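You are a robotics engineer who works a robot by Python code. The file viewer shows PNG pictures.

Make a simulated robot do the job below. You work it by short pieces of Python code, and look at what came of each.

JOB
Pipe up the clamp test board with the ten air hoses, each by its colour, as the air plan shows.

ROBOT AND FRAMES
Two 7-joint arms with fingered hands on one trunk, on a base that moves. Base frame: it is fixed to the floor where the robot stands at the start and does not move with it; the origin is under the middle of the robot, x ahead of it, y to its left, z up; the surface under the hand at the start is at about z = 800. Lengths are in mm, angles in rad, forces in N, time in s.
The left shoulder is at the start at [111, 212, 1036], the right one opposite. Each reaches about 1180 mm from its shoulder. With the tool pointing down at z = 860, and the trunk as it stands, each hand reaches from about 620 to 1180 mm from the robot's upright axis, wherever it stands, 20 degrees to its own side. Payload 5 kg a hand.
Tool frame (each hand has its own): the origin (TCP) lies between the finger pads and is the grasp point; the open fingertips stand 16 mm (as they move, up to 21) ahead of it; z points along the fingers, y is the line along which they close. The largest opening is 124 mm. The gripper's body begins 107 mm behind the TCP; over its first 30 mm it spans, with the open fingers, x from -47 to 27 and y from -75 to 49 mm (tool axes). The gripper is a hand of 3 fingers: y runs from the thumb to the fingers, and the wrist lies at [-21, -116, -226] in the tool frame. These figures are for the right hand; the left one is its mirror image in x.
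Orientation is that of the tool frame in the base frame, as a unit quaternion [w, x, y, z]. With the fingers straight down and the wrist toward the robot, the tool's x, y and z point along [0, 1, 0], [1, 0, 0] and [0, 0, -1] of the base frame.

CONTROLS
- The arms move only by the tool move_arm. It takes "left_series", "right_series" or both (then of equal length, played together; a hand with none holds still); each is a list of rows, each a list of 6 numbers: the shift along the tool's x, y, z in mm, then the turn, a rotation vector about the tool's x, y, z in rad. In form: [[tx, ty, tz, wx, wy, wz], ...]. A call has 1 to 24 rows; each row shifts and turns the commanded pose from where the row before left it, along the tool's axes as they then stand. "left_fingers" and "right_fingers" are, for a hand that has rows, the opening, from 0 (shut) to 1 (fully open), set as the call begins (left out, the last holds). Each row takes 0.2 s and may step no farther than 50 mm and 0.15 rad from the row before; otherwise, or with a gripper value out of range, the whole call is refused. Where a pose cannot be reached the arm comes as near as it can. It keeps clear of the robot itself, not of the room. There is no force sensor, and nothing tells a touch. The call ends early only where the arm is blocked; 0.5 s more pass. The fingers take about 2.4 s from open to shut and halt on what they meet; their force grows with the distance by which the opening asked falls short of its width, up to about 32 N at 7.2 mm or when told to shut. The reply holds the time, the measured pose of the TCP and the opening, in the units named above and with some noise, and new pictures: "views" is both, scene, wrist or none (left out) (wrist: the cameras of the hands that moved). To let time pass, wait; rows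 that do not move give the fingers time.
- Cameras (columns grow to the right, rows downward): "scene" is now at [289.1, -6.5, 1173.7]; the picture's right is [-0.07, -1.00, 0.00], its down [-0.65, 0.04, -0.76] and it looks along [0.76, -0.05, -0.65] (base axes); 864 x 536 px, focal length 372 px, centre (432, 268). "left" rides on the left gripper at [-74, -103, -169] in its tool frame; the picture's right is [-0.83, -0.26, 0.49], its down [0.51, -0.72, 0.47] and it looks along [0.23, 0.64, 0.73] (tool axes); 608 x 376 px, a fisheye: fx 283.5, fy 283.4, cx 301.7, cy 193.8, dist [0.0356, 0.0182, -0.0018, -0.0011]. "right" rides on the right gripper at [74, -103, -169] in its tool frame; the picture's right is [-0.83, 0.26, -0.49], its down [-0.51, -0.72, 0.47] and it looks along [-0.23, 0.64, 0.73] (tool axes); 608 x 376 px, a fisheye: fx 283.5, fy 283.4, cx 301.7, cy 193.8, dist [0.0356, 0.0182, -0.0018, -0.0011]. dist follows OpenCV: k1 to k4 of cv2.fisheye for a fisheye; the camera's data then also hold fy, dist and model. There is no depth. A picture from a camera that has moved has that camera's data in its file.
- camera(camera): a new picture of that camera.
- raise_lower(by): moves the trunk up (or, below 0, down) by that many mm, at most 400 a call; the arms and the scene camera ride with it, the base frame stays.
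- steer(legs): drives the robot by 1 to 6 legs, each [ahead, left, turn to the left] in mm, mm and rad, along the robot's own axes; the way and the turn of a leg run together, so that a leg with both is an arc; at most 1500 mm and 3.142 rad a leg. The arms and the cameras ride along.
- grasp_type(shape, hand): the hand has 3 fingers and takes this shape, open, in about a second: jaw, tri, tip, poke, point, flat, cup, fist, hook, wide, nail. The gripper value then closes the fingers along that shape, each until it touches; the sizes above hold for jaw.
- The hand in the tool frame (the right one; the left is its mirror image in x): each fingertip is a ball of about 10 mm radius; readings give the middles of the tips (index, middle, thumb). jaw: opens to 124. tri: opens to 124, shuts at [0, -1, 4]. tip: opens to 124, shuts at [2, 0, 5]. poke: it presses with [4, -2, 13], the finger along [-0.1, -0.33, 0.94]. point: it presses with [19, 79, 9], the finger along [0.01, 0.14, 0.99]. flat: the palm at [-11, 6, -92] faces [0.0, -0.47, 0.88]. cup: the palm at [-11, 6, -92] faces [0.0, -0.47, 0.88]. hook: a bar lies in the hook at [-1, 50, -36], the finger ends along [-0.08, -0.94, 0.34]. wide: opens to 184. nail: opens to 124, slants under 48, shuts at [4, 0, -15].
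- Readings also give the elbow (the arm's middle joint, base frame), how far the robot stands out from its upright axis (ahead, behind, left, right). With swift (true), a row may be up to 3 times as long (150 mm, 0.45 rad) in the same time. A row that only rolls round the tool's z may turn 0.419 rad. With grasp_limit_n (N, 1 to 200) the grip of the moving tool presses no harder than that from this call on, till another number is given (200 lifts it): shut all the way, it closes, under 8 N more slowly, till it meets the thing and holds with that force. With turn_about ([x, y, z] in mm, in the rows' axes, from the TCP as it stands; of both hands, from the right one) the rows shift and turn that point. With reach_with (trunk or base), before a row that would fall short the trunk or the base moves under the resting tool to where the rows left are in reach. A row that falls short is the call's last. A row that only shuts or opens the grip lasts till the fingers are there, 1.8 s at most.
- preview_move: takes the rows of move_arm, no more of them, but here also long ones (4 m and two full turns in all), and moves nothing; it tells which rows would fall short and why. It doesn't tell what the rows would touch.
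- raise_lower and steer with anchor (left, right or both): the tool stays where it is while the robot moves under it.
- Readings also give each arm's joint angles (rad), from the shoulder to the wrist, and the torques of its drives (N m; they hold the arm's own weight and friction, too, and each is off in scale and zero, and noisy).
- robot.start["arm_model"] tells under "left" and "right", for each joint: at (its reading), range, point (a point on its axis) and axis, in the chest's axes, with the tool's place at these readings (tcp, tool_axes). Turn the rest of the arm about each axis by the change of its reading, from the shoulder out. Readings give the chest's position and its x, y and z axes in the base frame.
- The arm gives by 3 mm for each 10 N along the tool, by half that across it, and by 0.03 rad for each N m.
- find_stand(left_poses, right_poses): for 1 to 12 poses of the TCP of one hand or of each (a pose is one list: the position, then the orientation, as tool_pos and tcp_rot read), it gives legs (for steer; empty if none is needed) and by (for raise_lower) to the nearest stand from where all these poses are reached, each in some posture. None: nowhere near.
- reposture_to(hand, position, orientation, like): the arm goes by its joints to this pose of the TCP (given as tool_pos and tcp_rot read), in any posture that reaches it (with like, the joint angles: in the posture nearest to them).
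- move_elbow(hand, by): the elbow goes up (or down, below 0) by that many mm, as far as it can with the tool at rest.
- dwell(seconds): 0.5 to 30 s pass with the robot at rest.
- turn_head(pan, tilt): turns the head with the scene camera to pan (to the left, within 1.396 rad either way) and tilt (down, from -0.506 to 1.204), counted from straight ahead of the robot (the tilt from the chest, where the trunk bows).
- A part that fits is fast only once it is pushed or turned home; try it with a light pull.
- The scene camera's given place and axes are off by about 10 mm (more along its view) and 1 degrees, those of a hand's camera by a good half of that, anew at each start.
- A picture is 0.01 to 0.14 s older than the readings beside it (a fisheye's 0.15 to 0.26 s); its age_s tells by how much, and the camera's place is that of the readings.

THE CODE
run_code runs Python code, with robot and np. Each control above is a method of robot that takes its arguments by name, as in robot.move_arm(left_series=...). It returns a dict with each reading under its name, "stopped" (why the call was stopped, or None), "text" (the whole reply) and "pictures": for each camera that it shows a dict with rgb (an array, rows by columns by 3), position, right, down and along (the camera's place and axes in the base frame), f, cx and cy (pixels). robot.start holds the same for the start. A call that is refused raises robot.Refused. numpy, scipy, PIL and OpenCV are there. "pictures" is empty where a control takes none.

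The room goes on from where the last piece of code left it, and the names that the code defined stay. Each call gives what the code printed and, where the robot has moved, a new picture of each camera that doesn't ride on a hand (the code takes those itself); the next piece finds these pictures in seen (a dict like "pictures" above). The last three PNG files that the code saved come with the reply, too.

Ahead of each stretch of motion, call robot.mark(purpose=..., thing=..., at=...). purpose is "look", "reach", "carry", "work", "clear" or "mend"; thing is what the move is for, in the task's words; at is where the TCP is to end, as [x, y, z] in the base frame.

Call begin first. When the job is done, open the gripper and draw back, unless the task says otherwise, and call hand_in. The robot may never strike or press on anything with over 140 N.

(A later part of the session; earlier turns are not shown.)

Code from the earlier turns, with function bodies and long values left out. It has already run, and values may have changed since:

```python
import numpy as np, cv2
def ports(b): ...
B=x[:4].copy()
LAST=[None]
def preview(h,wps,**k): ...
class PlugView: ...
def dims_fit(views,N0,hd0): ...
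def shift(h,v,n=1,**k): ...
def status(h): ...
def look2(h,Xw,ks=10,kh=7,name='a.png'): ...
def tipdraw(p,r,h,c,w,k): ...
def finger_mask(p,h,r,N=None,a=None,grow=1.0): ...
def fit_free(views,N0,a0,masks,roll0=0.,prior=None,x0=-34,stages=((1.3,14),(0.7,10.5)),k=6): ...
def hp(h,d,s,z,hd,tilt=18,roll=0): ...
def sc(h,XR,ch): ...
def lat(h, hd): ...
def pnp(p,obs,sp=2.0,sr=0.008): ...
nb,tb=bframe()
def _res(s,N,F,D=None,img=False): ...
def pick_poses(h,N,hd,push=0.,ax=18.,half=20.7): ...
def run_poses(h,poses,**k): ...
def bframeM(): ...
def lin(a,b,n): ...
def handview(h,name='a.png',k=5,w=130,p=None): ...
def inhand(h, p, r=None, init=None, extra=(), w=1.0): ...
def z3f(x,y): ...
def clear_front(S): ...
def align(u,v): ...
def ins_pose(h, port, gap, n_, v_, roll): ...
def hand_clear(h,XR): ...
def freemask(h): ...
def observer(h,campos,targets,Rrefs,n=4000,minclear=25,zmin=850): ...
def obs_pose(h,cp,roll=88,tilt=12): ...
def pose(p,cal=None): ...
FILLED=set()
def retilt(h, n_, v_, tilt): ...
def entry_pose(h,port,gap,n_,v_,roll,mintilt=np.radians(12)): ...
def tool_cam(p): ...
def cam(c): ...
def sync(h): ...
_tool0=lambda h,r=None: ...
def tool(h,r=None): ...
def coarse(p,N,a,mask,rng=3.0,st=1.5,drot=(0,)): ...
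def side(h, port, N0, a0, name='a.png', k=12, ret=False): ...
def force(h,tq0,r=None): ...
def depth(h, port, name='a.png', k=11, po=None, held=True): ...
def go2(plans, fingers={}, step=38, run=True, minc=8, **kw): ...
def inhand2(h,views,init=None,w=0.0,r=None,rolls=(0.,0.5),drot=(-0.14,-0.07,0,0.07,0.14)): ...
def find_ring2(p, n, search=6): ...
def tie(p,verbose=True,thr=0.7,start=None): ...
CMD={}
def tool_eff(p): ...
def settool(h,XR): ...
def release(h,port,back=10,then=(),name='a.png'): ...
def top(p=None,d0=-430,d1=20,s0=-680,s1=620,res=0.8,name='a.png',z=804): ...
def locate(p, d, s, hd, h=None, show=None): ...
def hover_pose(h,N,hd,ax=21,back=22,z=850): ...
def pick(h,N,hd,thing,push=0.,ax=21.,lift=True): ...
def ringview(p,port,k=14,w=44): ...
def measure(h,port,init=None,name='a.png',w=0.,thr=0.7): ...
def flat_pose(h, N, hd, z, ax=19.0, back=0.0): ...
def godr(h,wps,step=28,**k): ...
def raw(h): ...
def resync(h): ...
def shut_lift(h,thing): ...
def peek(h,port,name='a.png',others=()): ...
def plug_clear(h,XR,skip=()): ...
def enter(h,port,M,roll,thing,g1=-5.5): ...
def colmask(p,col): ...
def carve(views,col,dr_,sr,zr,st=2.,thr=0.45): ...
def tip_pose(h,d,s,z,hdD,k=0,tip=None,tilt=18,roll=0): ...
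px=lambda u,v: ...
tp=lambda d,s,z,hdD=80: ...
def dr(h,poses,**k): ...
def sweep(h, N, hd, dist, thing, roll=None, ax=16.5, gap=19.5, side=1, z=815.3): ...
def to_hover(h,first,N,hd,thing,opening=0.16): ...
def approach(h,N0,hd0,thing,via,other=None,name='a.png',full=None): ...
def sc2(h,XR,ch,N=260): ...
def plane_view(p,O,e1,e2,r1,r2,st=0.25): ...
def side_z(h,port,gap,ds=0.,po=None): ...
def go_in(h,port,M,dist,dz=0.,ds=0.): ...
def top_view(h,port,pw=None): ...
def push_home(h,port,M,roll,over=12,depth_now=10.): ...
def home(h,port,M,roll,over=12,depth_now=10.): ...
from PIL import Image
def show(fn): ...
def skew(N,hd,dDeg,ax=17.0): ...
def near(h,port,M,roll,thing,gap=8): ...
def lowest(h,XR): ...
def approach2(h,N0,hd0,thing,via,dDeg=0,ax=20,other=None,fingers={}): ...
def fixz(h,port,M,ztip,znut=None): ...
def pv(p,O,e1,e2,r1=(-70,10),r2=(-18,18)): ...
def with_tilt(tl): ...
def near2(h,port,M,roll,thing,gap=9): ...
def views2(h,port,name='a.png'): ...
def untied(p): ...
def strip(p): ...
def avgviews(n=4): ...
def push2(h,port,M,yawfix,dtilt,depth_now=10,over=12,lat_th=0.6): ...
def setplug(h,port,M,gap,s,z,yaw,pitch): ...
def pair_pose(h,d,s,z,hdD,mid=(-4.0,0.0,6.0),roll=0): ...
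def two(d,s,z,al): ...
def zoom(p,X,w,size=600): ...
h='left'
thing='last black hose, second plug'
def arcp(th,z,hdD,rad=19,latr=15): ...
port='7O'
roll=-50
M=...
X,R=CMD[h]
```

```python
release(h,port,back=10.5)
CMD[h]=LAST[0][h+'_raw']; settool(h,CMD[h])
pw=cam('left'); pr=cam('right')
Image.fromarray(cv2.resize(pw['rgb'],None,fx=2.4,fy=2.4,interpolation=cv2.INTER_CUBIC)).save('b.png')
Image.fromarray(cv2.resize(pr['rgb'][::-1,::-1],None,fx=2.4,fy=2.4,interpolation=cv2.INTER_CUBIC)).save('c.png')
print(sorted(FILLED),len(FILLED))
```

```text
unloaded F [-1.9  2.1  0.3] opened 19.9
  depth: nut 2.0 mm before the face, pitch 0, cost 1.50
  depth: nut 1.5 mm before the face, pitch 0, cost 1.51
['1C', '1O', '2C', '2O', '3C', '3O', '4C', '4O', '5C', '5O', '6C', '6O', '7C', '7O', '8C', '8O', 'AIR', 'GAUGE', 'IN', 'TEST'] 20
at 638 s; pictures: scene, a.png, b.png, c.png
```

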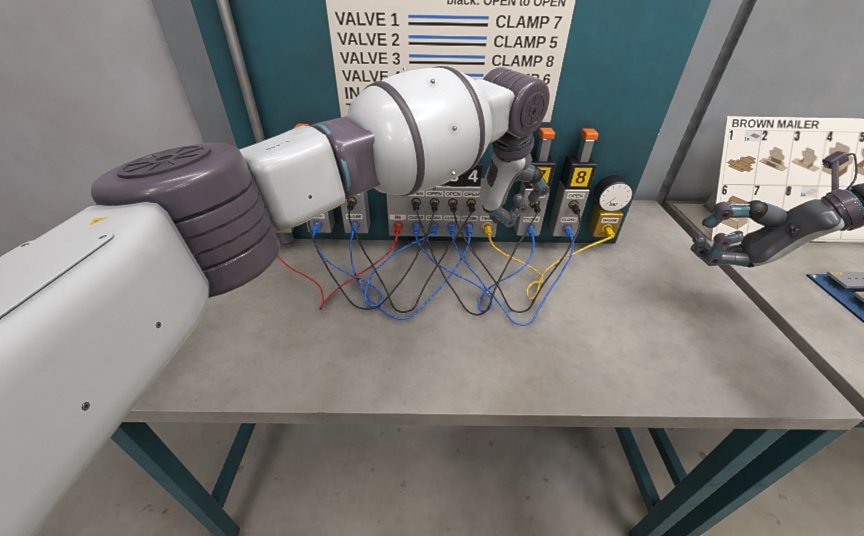

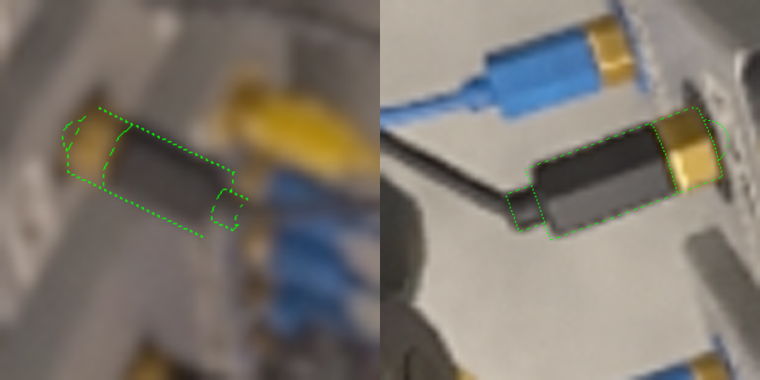

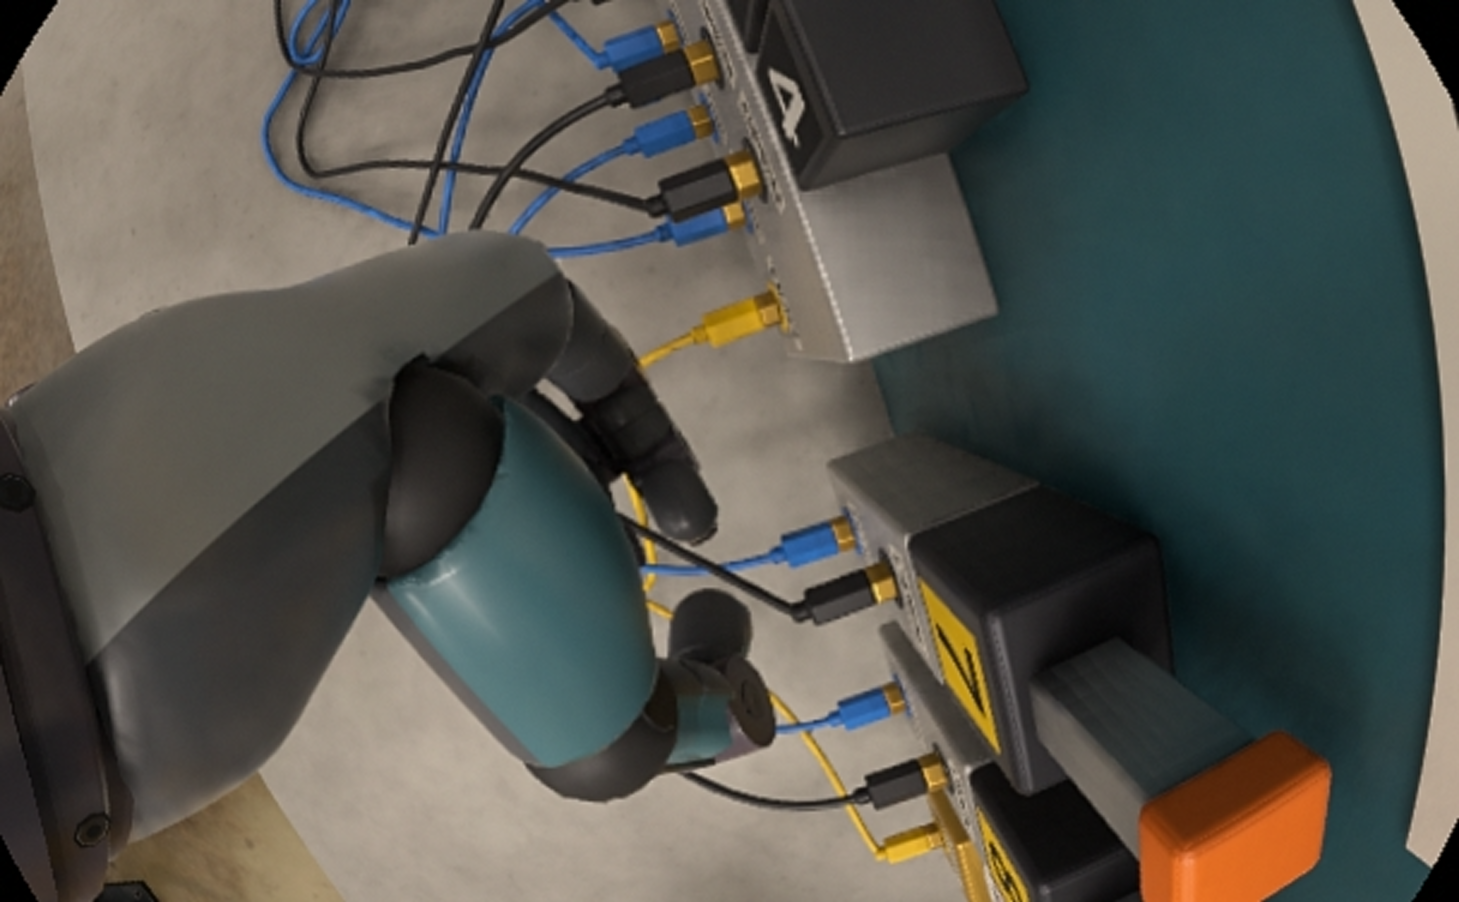

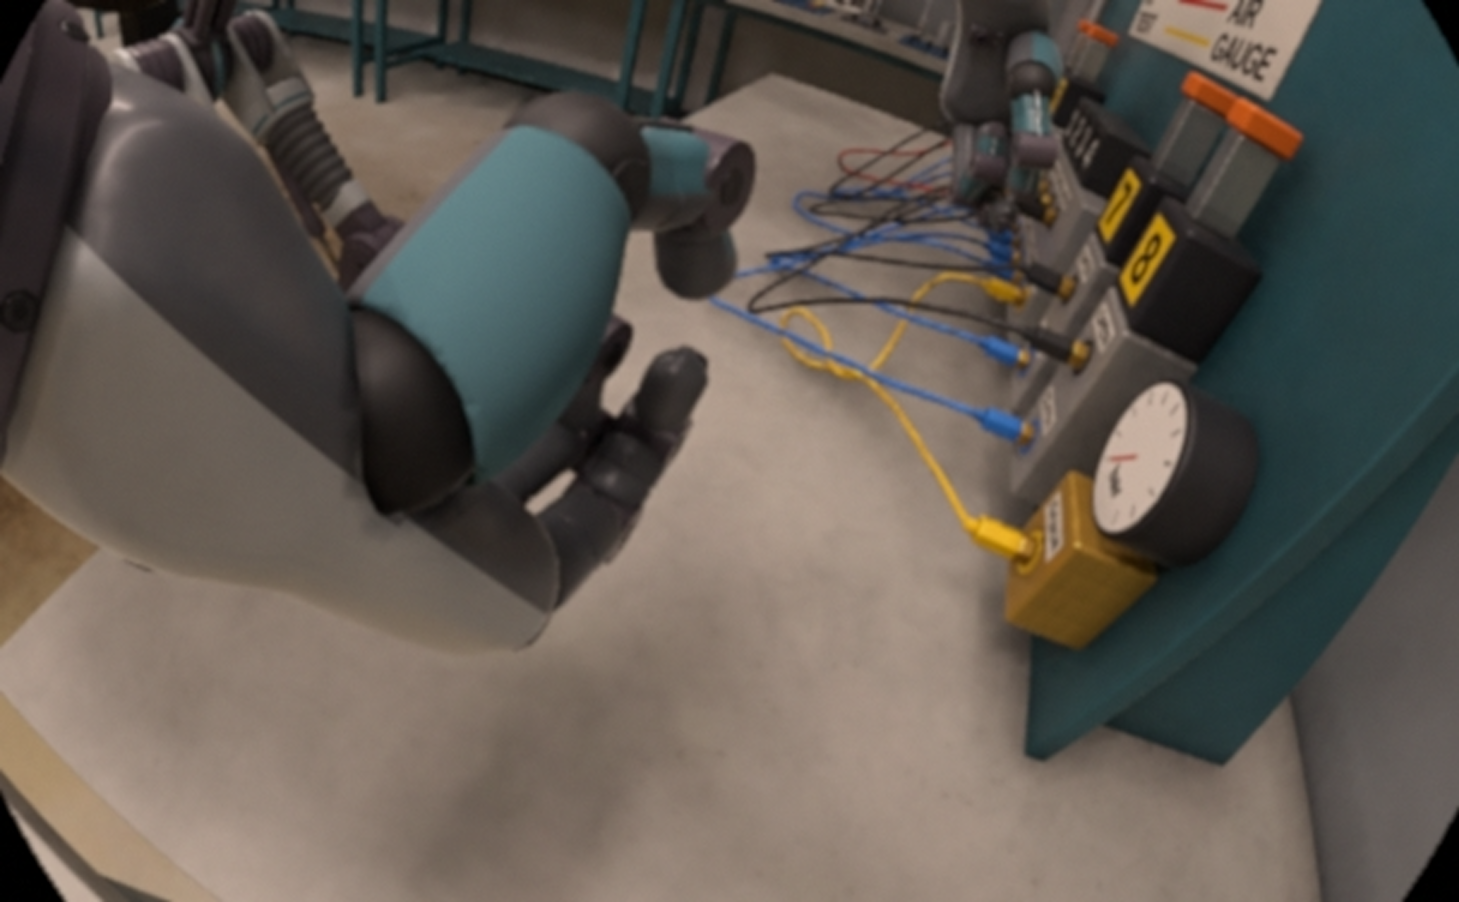

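```python
def tiles(p,names,w=44,size=260):
    out=[]
    for n in names:
        im=zoom(p,ports(B)[n]-12*nb,w,size).copy(); cv2.putText(im,n,(4,18),0,0.6,(0,255,0),1); out.append(im)
    return np.hstack(out)
Image.fromarray(np.vstack([tiles(pw,['3O','4O','7O','8O','TEST'],56),tiles(pw,['3C','4C','7C','8C','GAUGE'],48),tiles(pr,['7O','8O','7C','8C','GAUGE'],48)])).save('a.png')
```

```text
at 638 s; pictures: a.png
```

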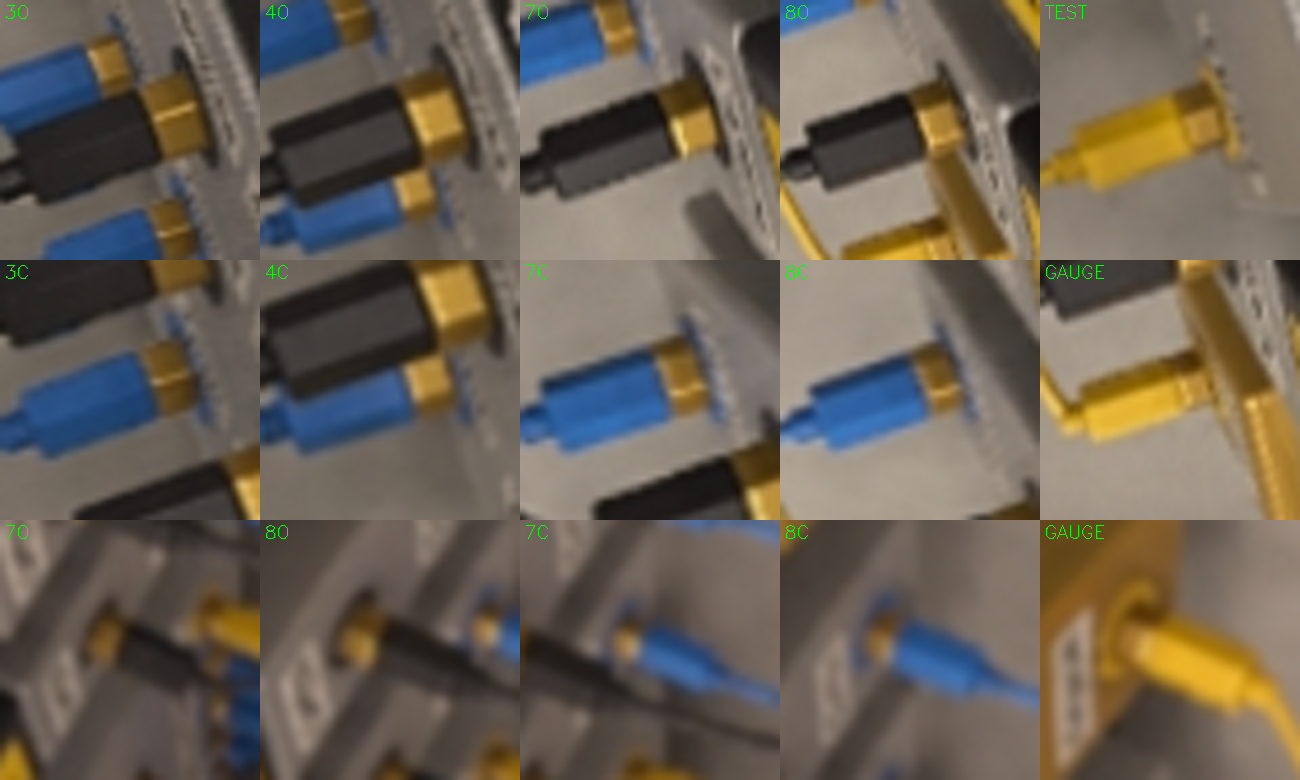

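```python
TL=obs_pose('left',(-190,560,1100)); TR=obs_pose('right',(-230,-620,1100))
robot.mark(purpose='clear',thing='clamp test board',at=TL[0].tolist())
r=go2({'left':[hp('left',-200,-90,1000,0,16,-60),obs_pose('left',(-180,330,1110)),TL],'right':[TR]},fingers={'left':1.0,'right':1.0},step=42)
if r:
    print(r['left_opening'],r['right_opening'])
    pl=cam('left'); ps=cam('scene')
    Image.fromarray(np.vstack([tiles(pl,['AIR','5O','5C','6O','6C'],44),tiles(pl,['IN','1C','2C','1O','2O'],36)])).save('a.png')
    Image.fromarray(cv2.resize(ps['rgb'][0:345,235:665],None,fx=3.6,fy=3.6,interpolation=cv2.INTER_LANCZOS4)).save('b.png')
    Image.fromarray(cv2.resize(pl['rgb'][::-1,::-1],None,fx=2.4,fy=2.4,interpolation=cv2.INTER_CUBIC)).save('c.png')
```

```text
left rows 17 clear board/parts/bench [ 80.  69. 125.]
right rows 17 clear board/parts/bench [205. 160. 112.]
between arms 266
left err [4.8 0.5 2.4] q [ 1.35  1.1  -0.62  1.52  2.03 -1.39  2.  ] open 110.4
right err [ 1.4  1.1 -0.7] q [ 1.42  1.31 -0.82  1.41  2.26 -1.4   1.75] open 121.0
110.4 121.0
at 643 s; pictures: scene, a.png, b.png, c.png
```

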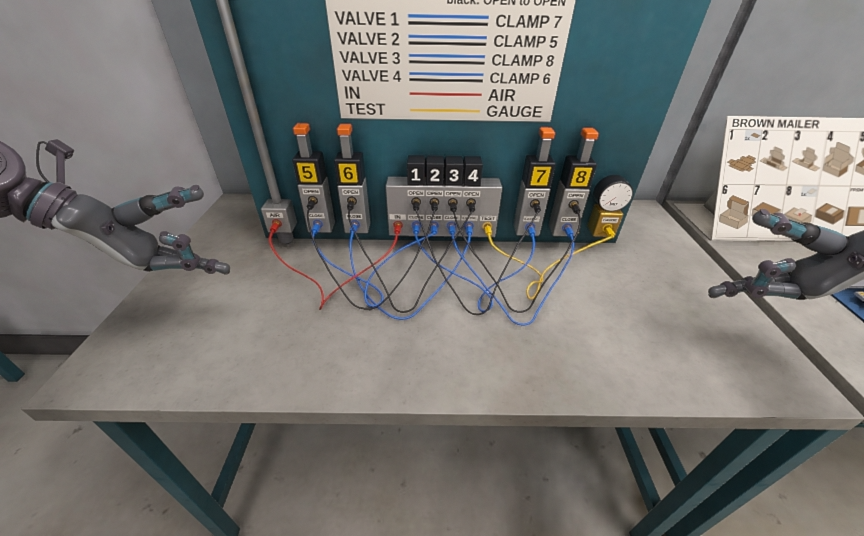

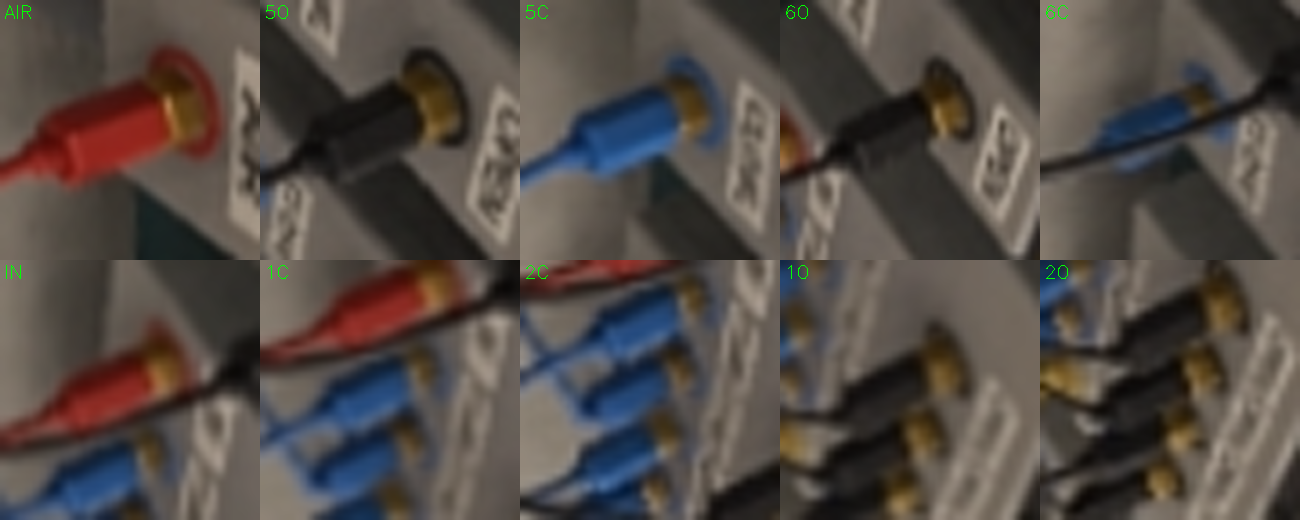

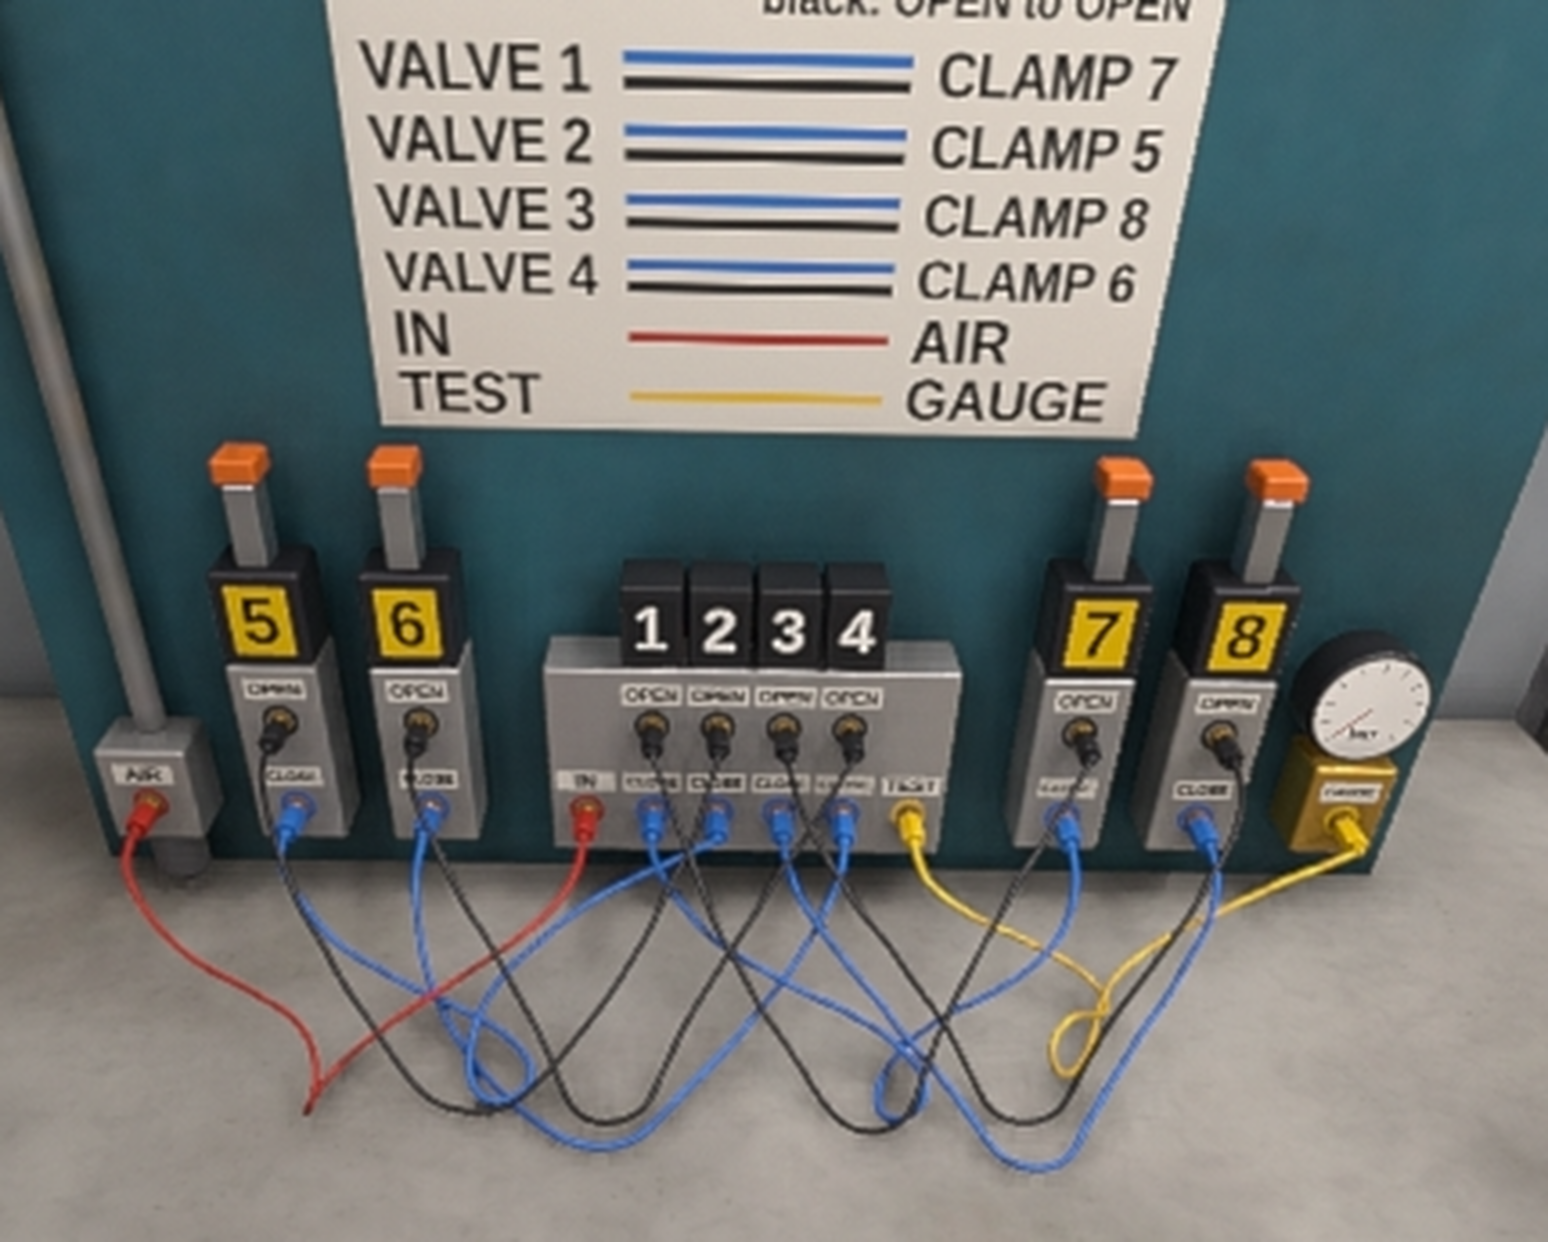

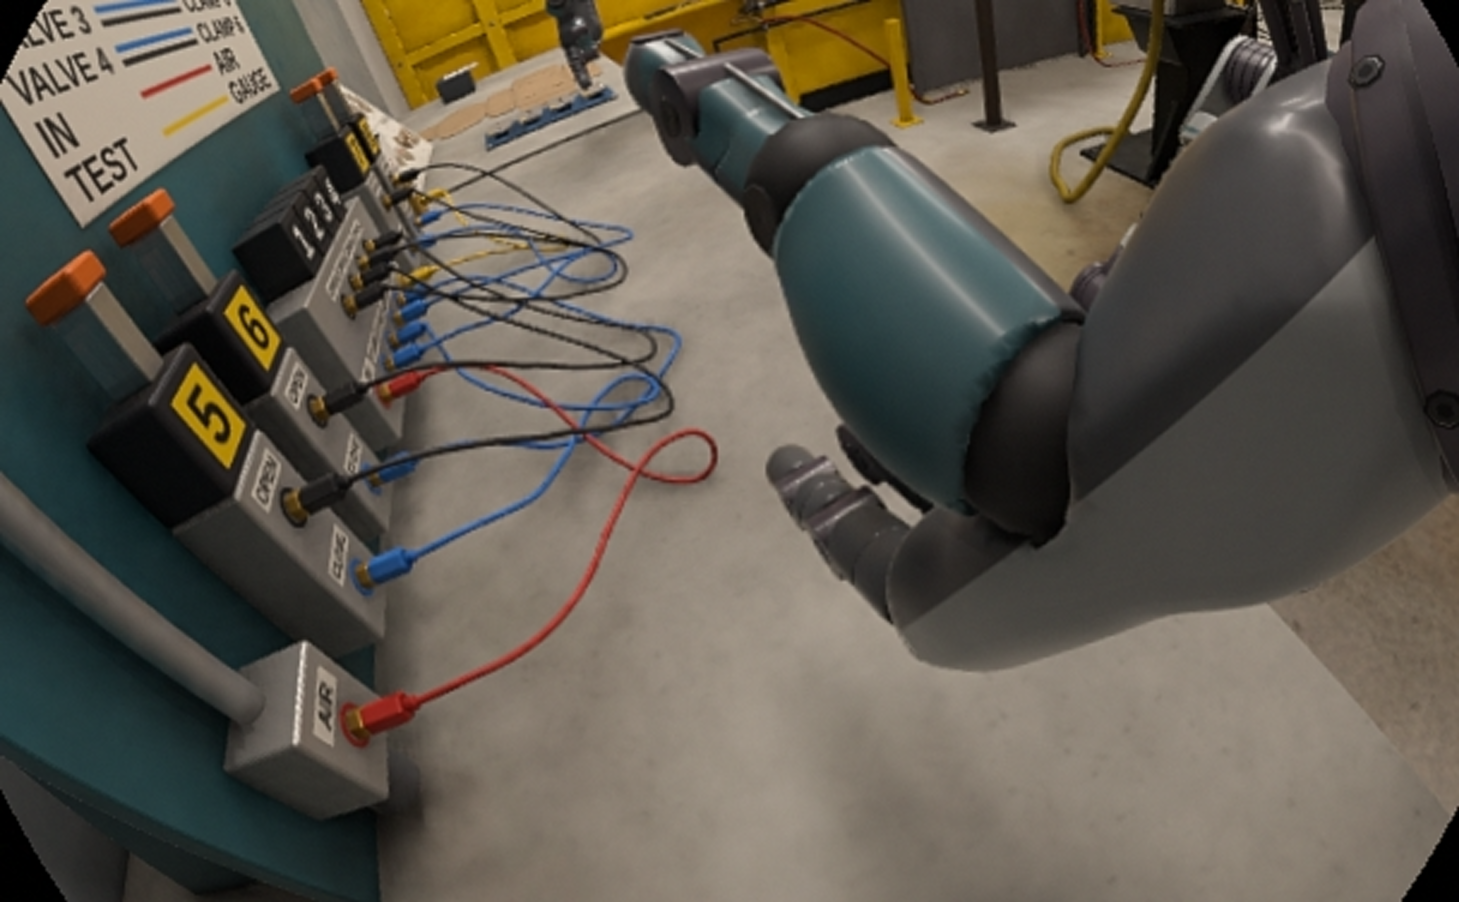

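Request:
hand_in()

```text
Handed in.
```

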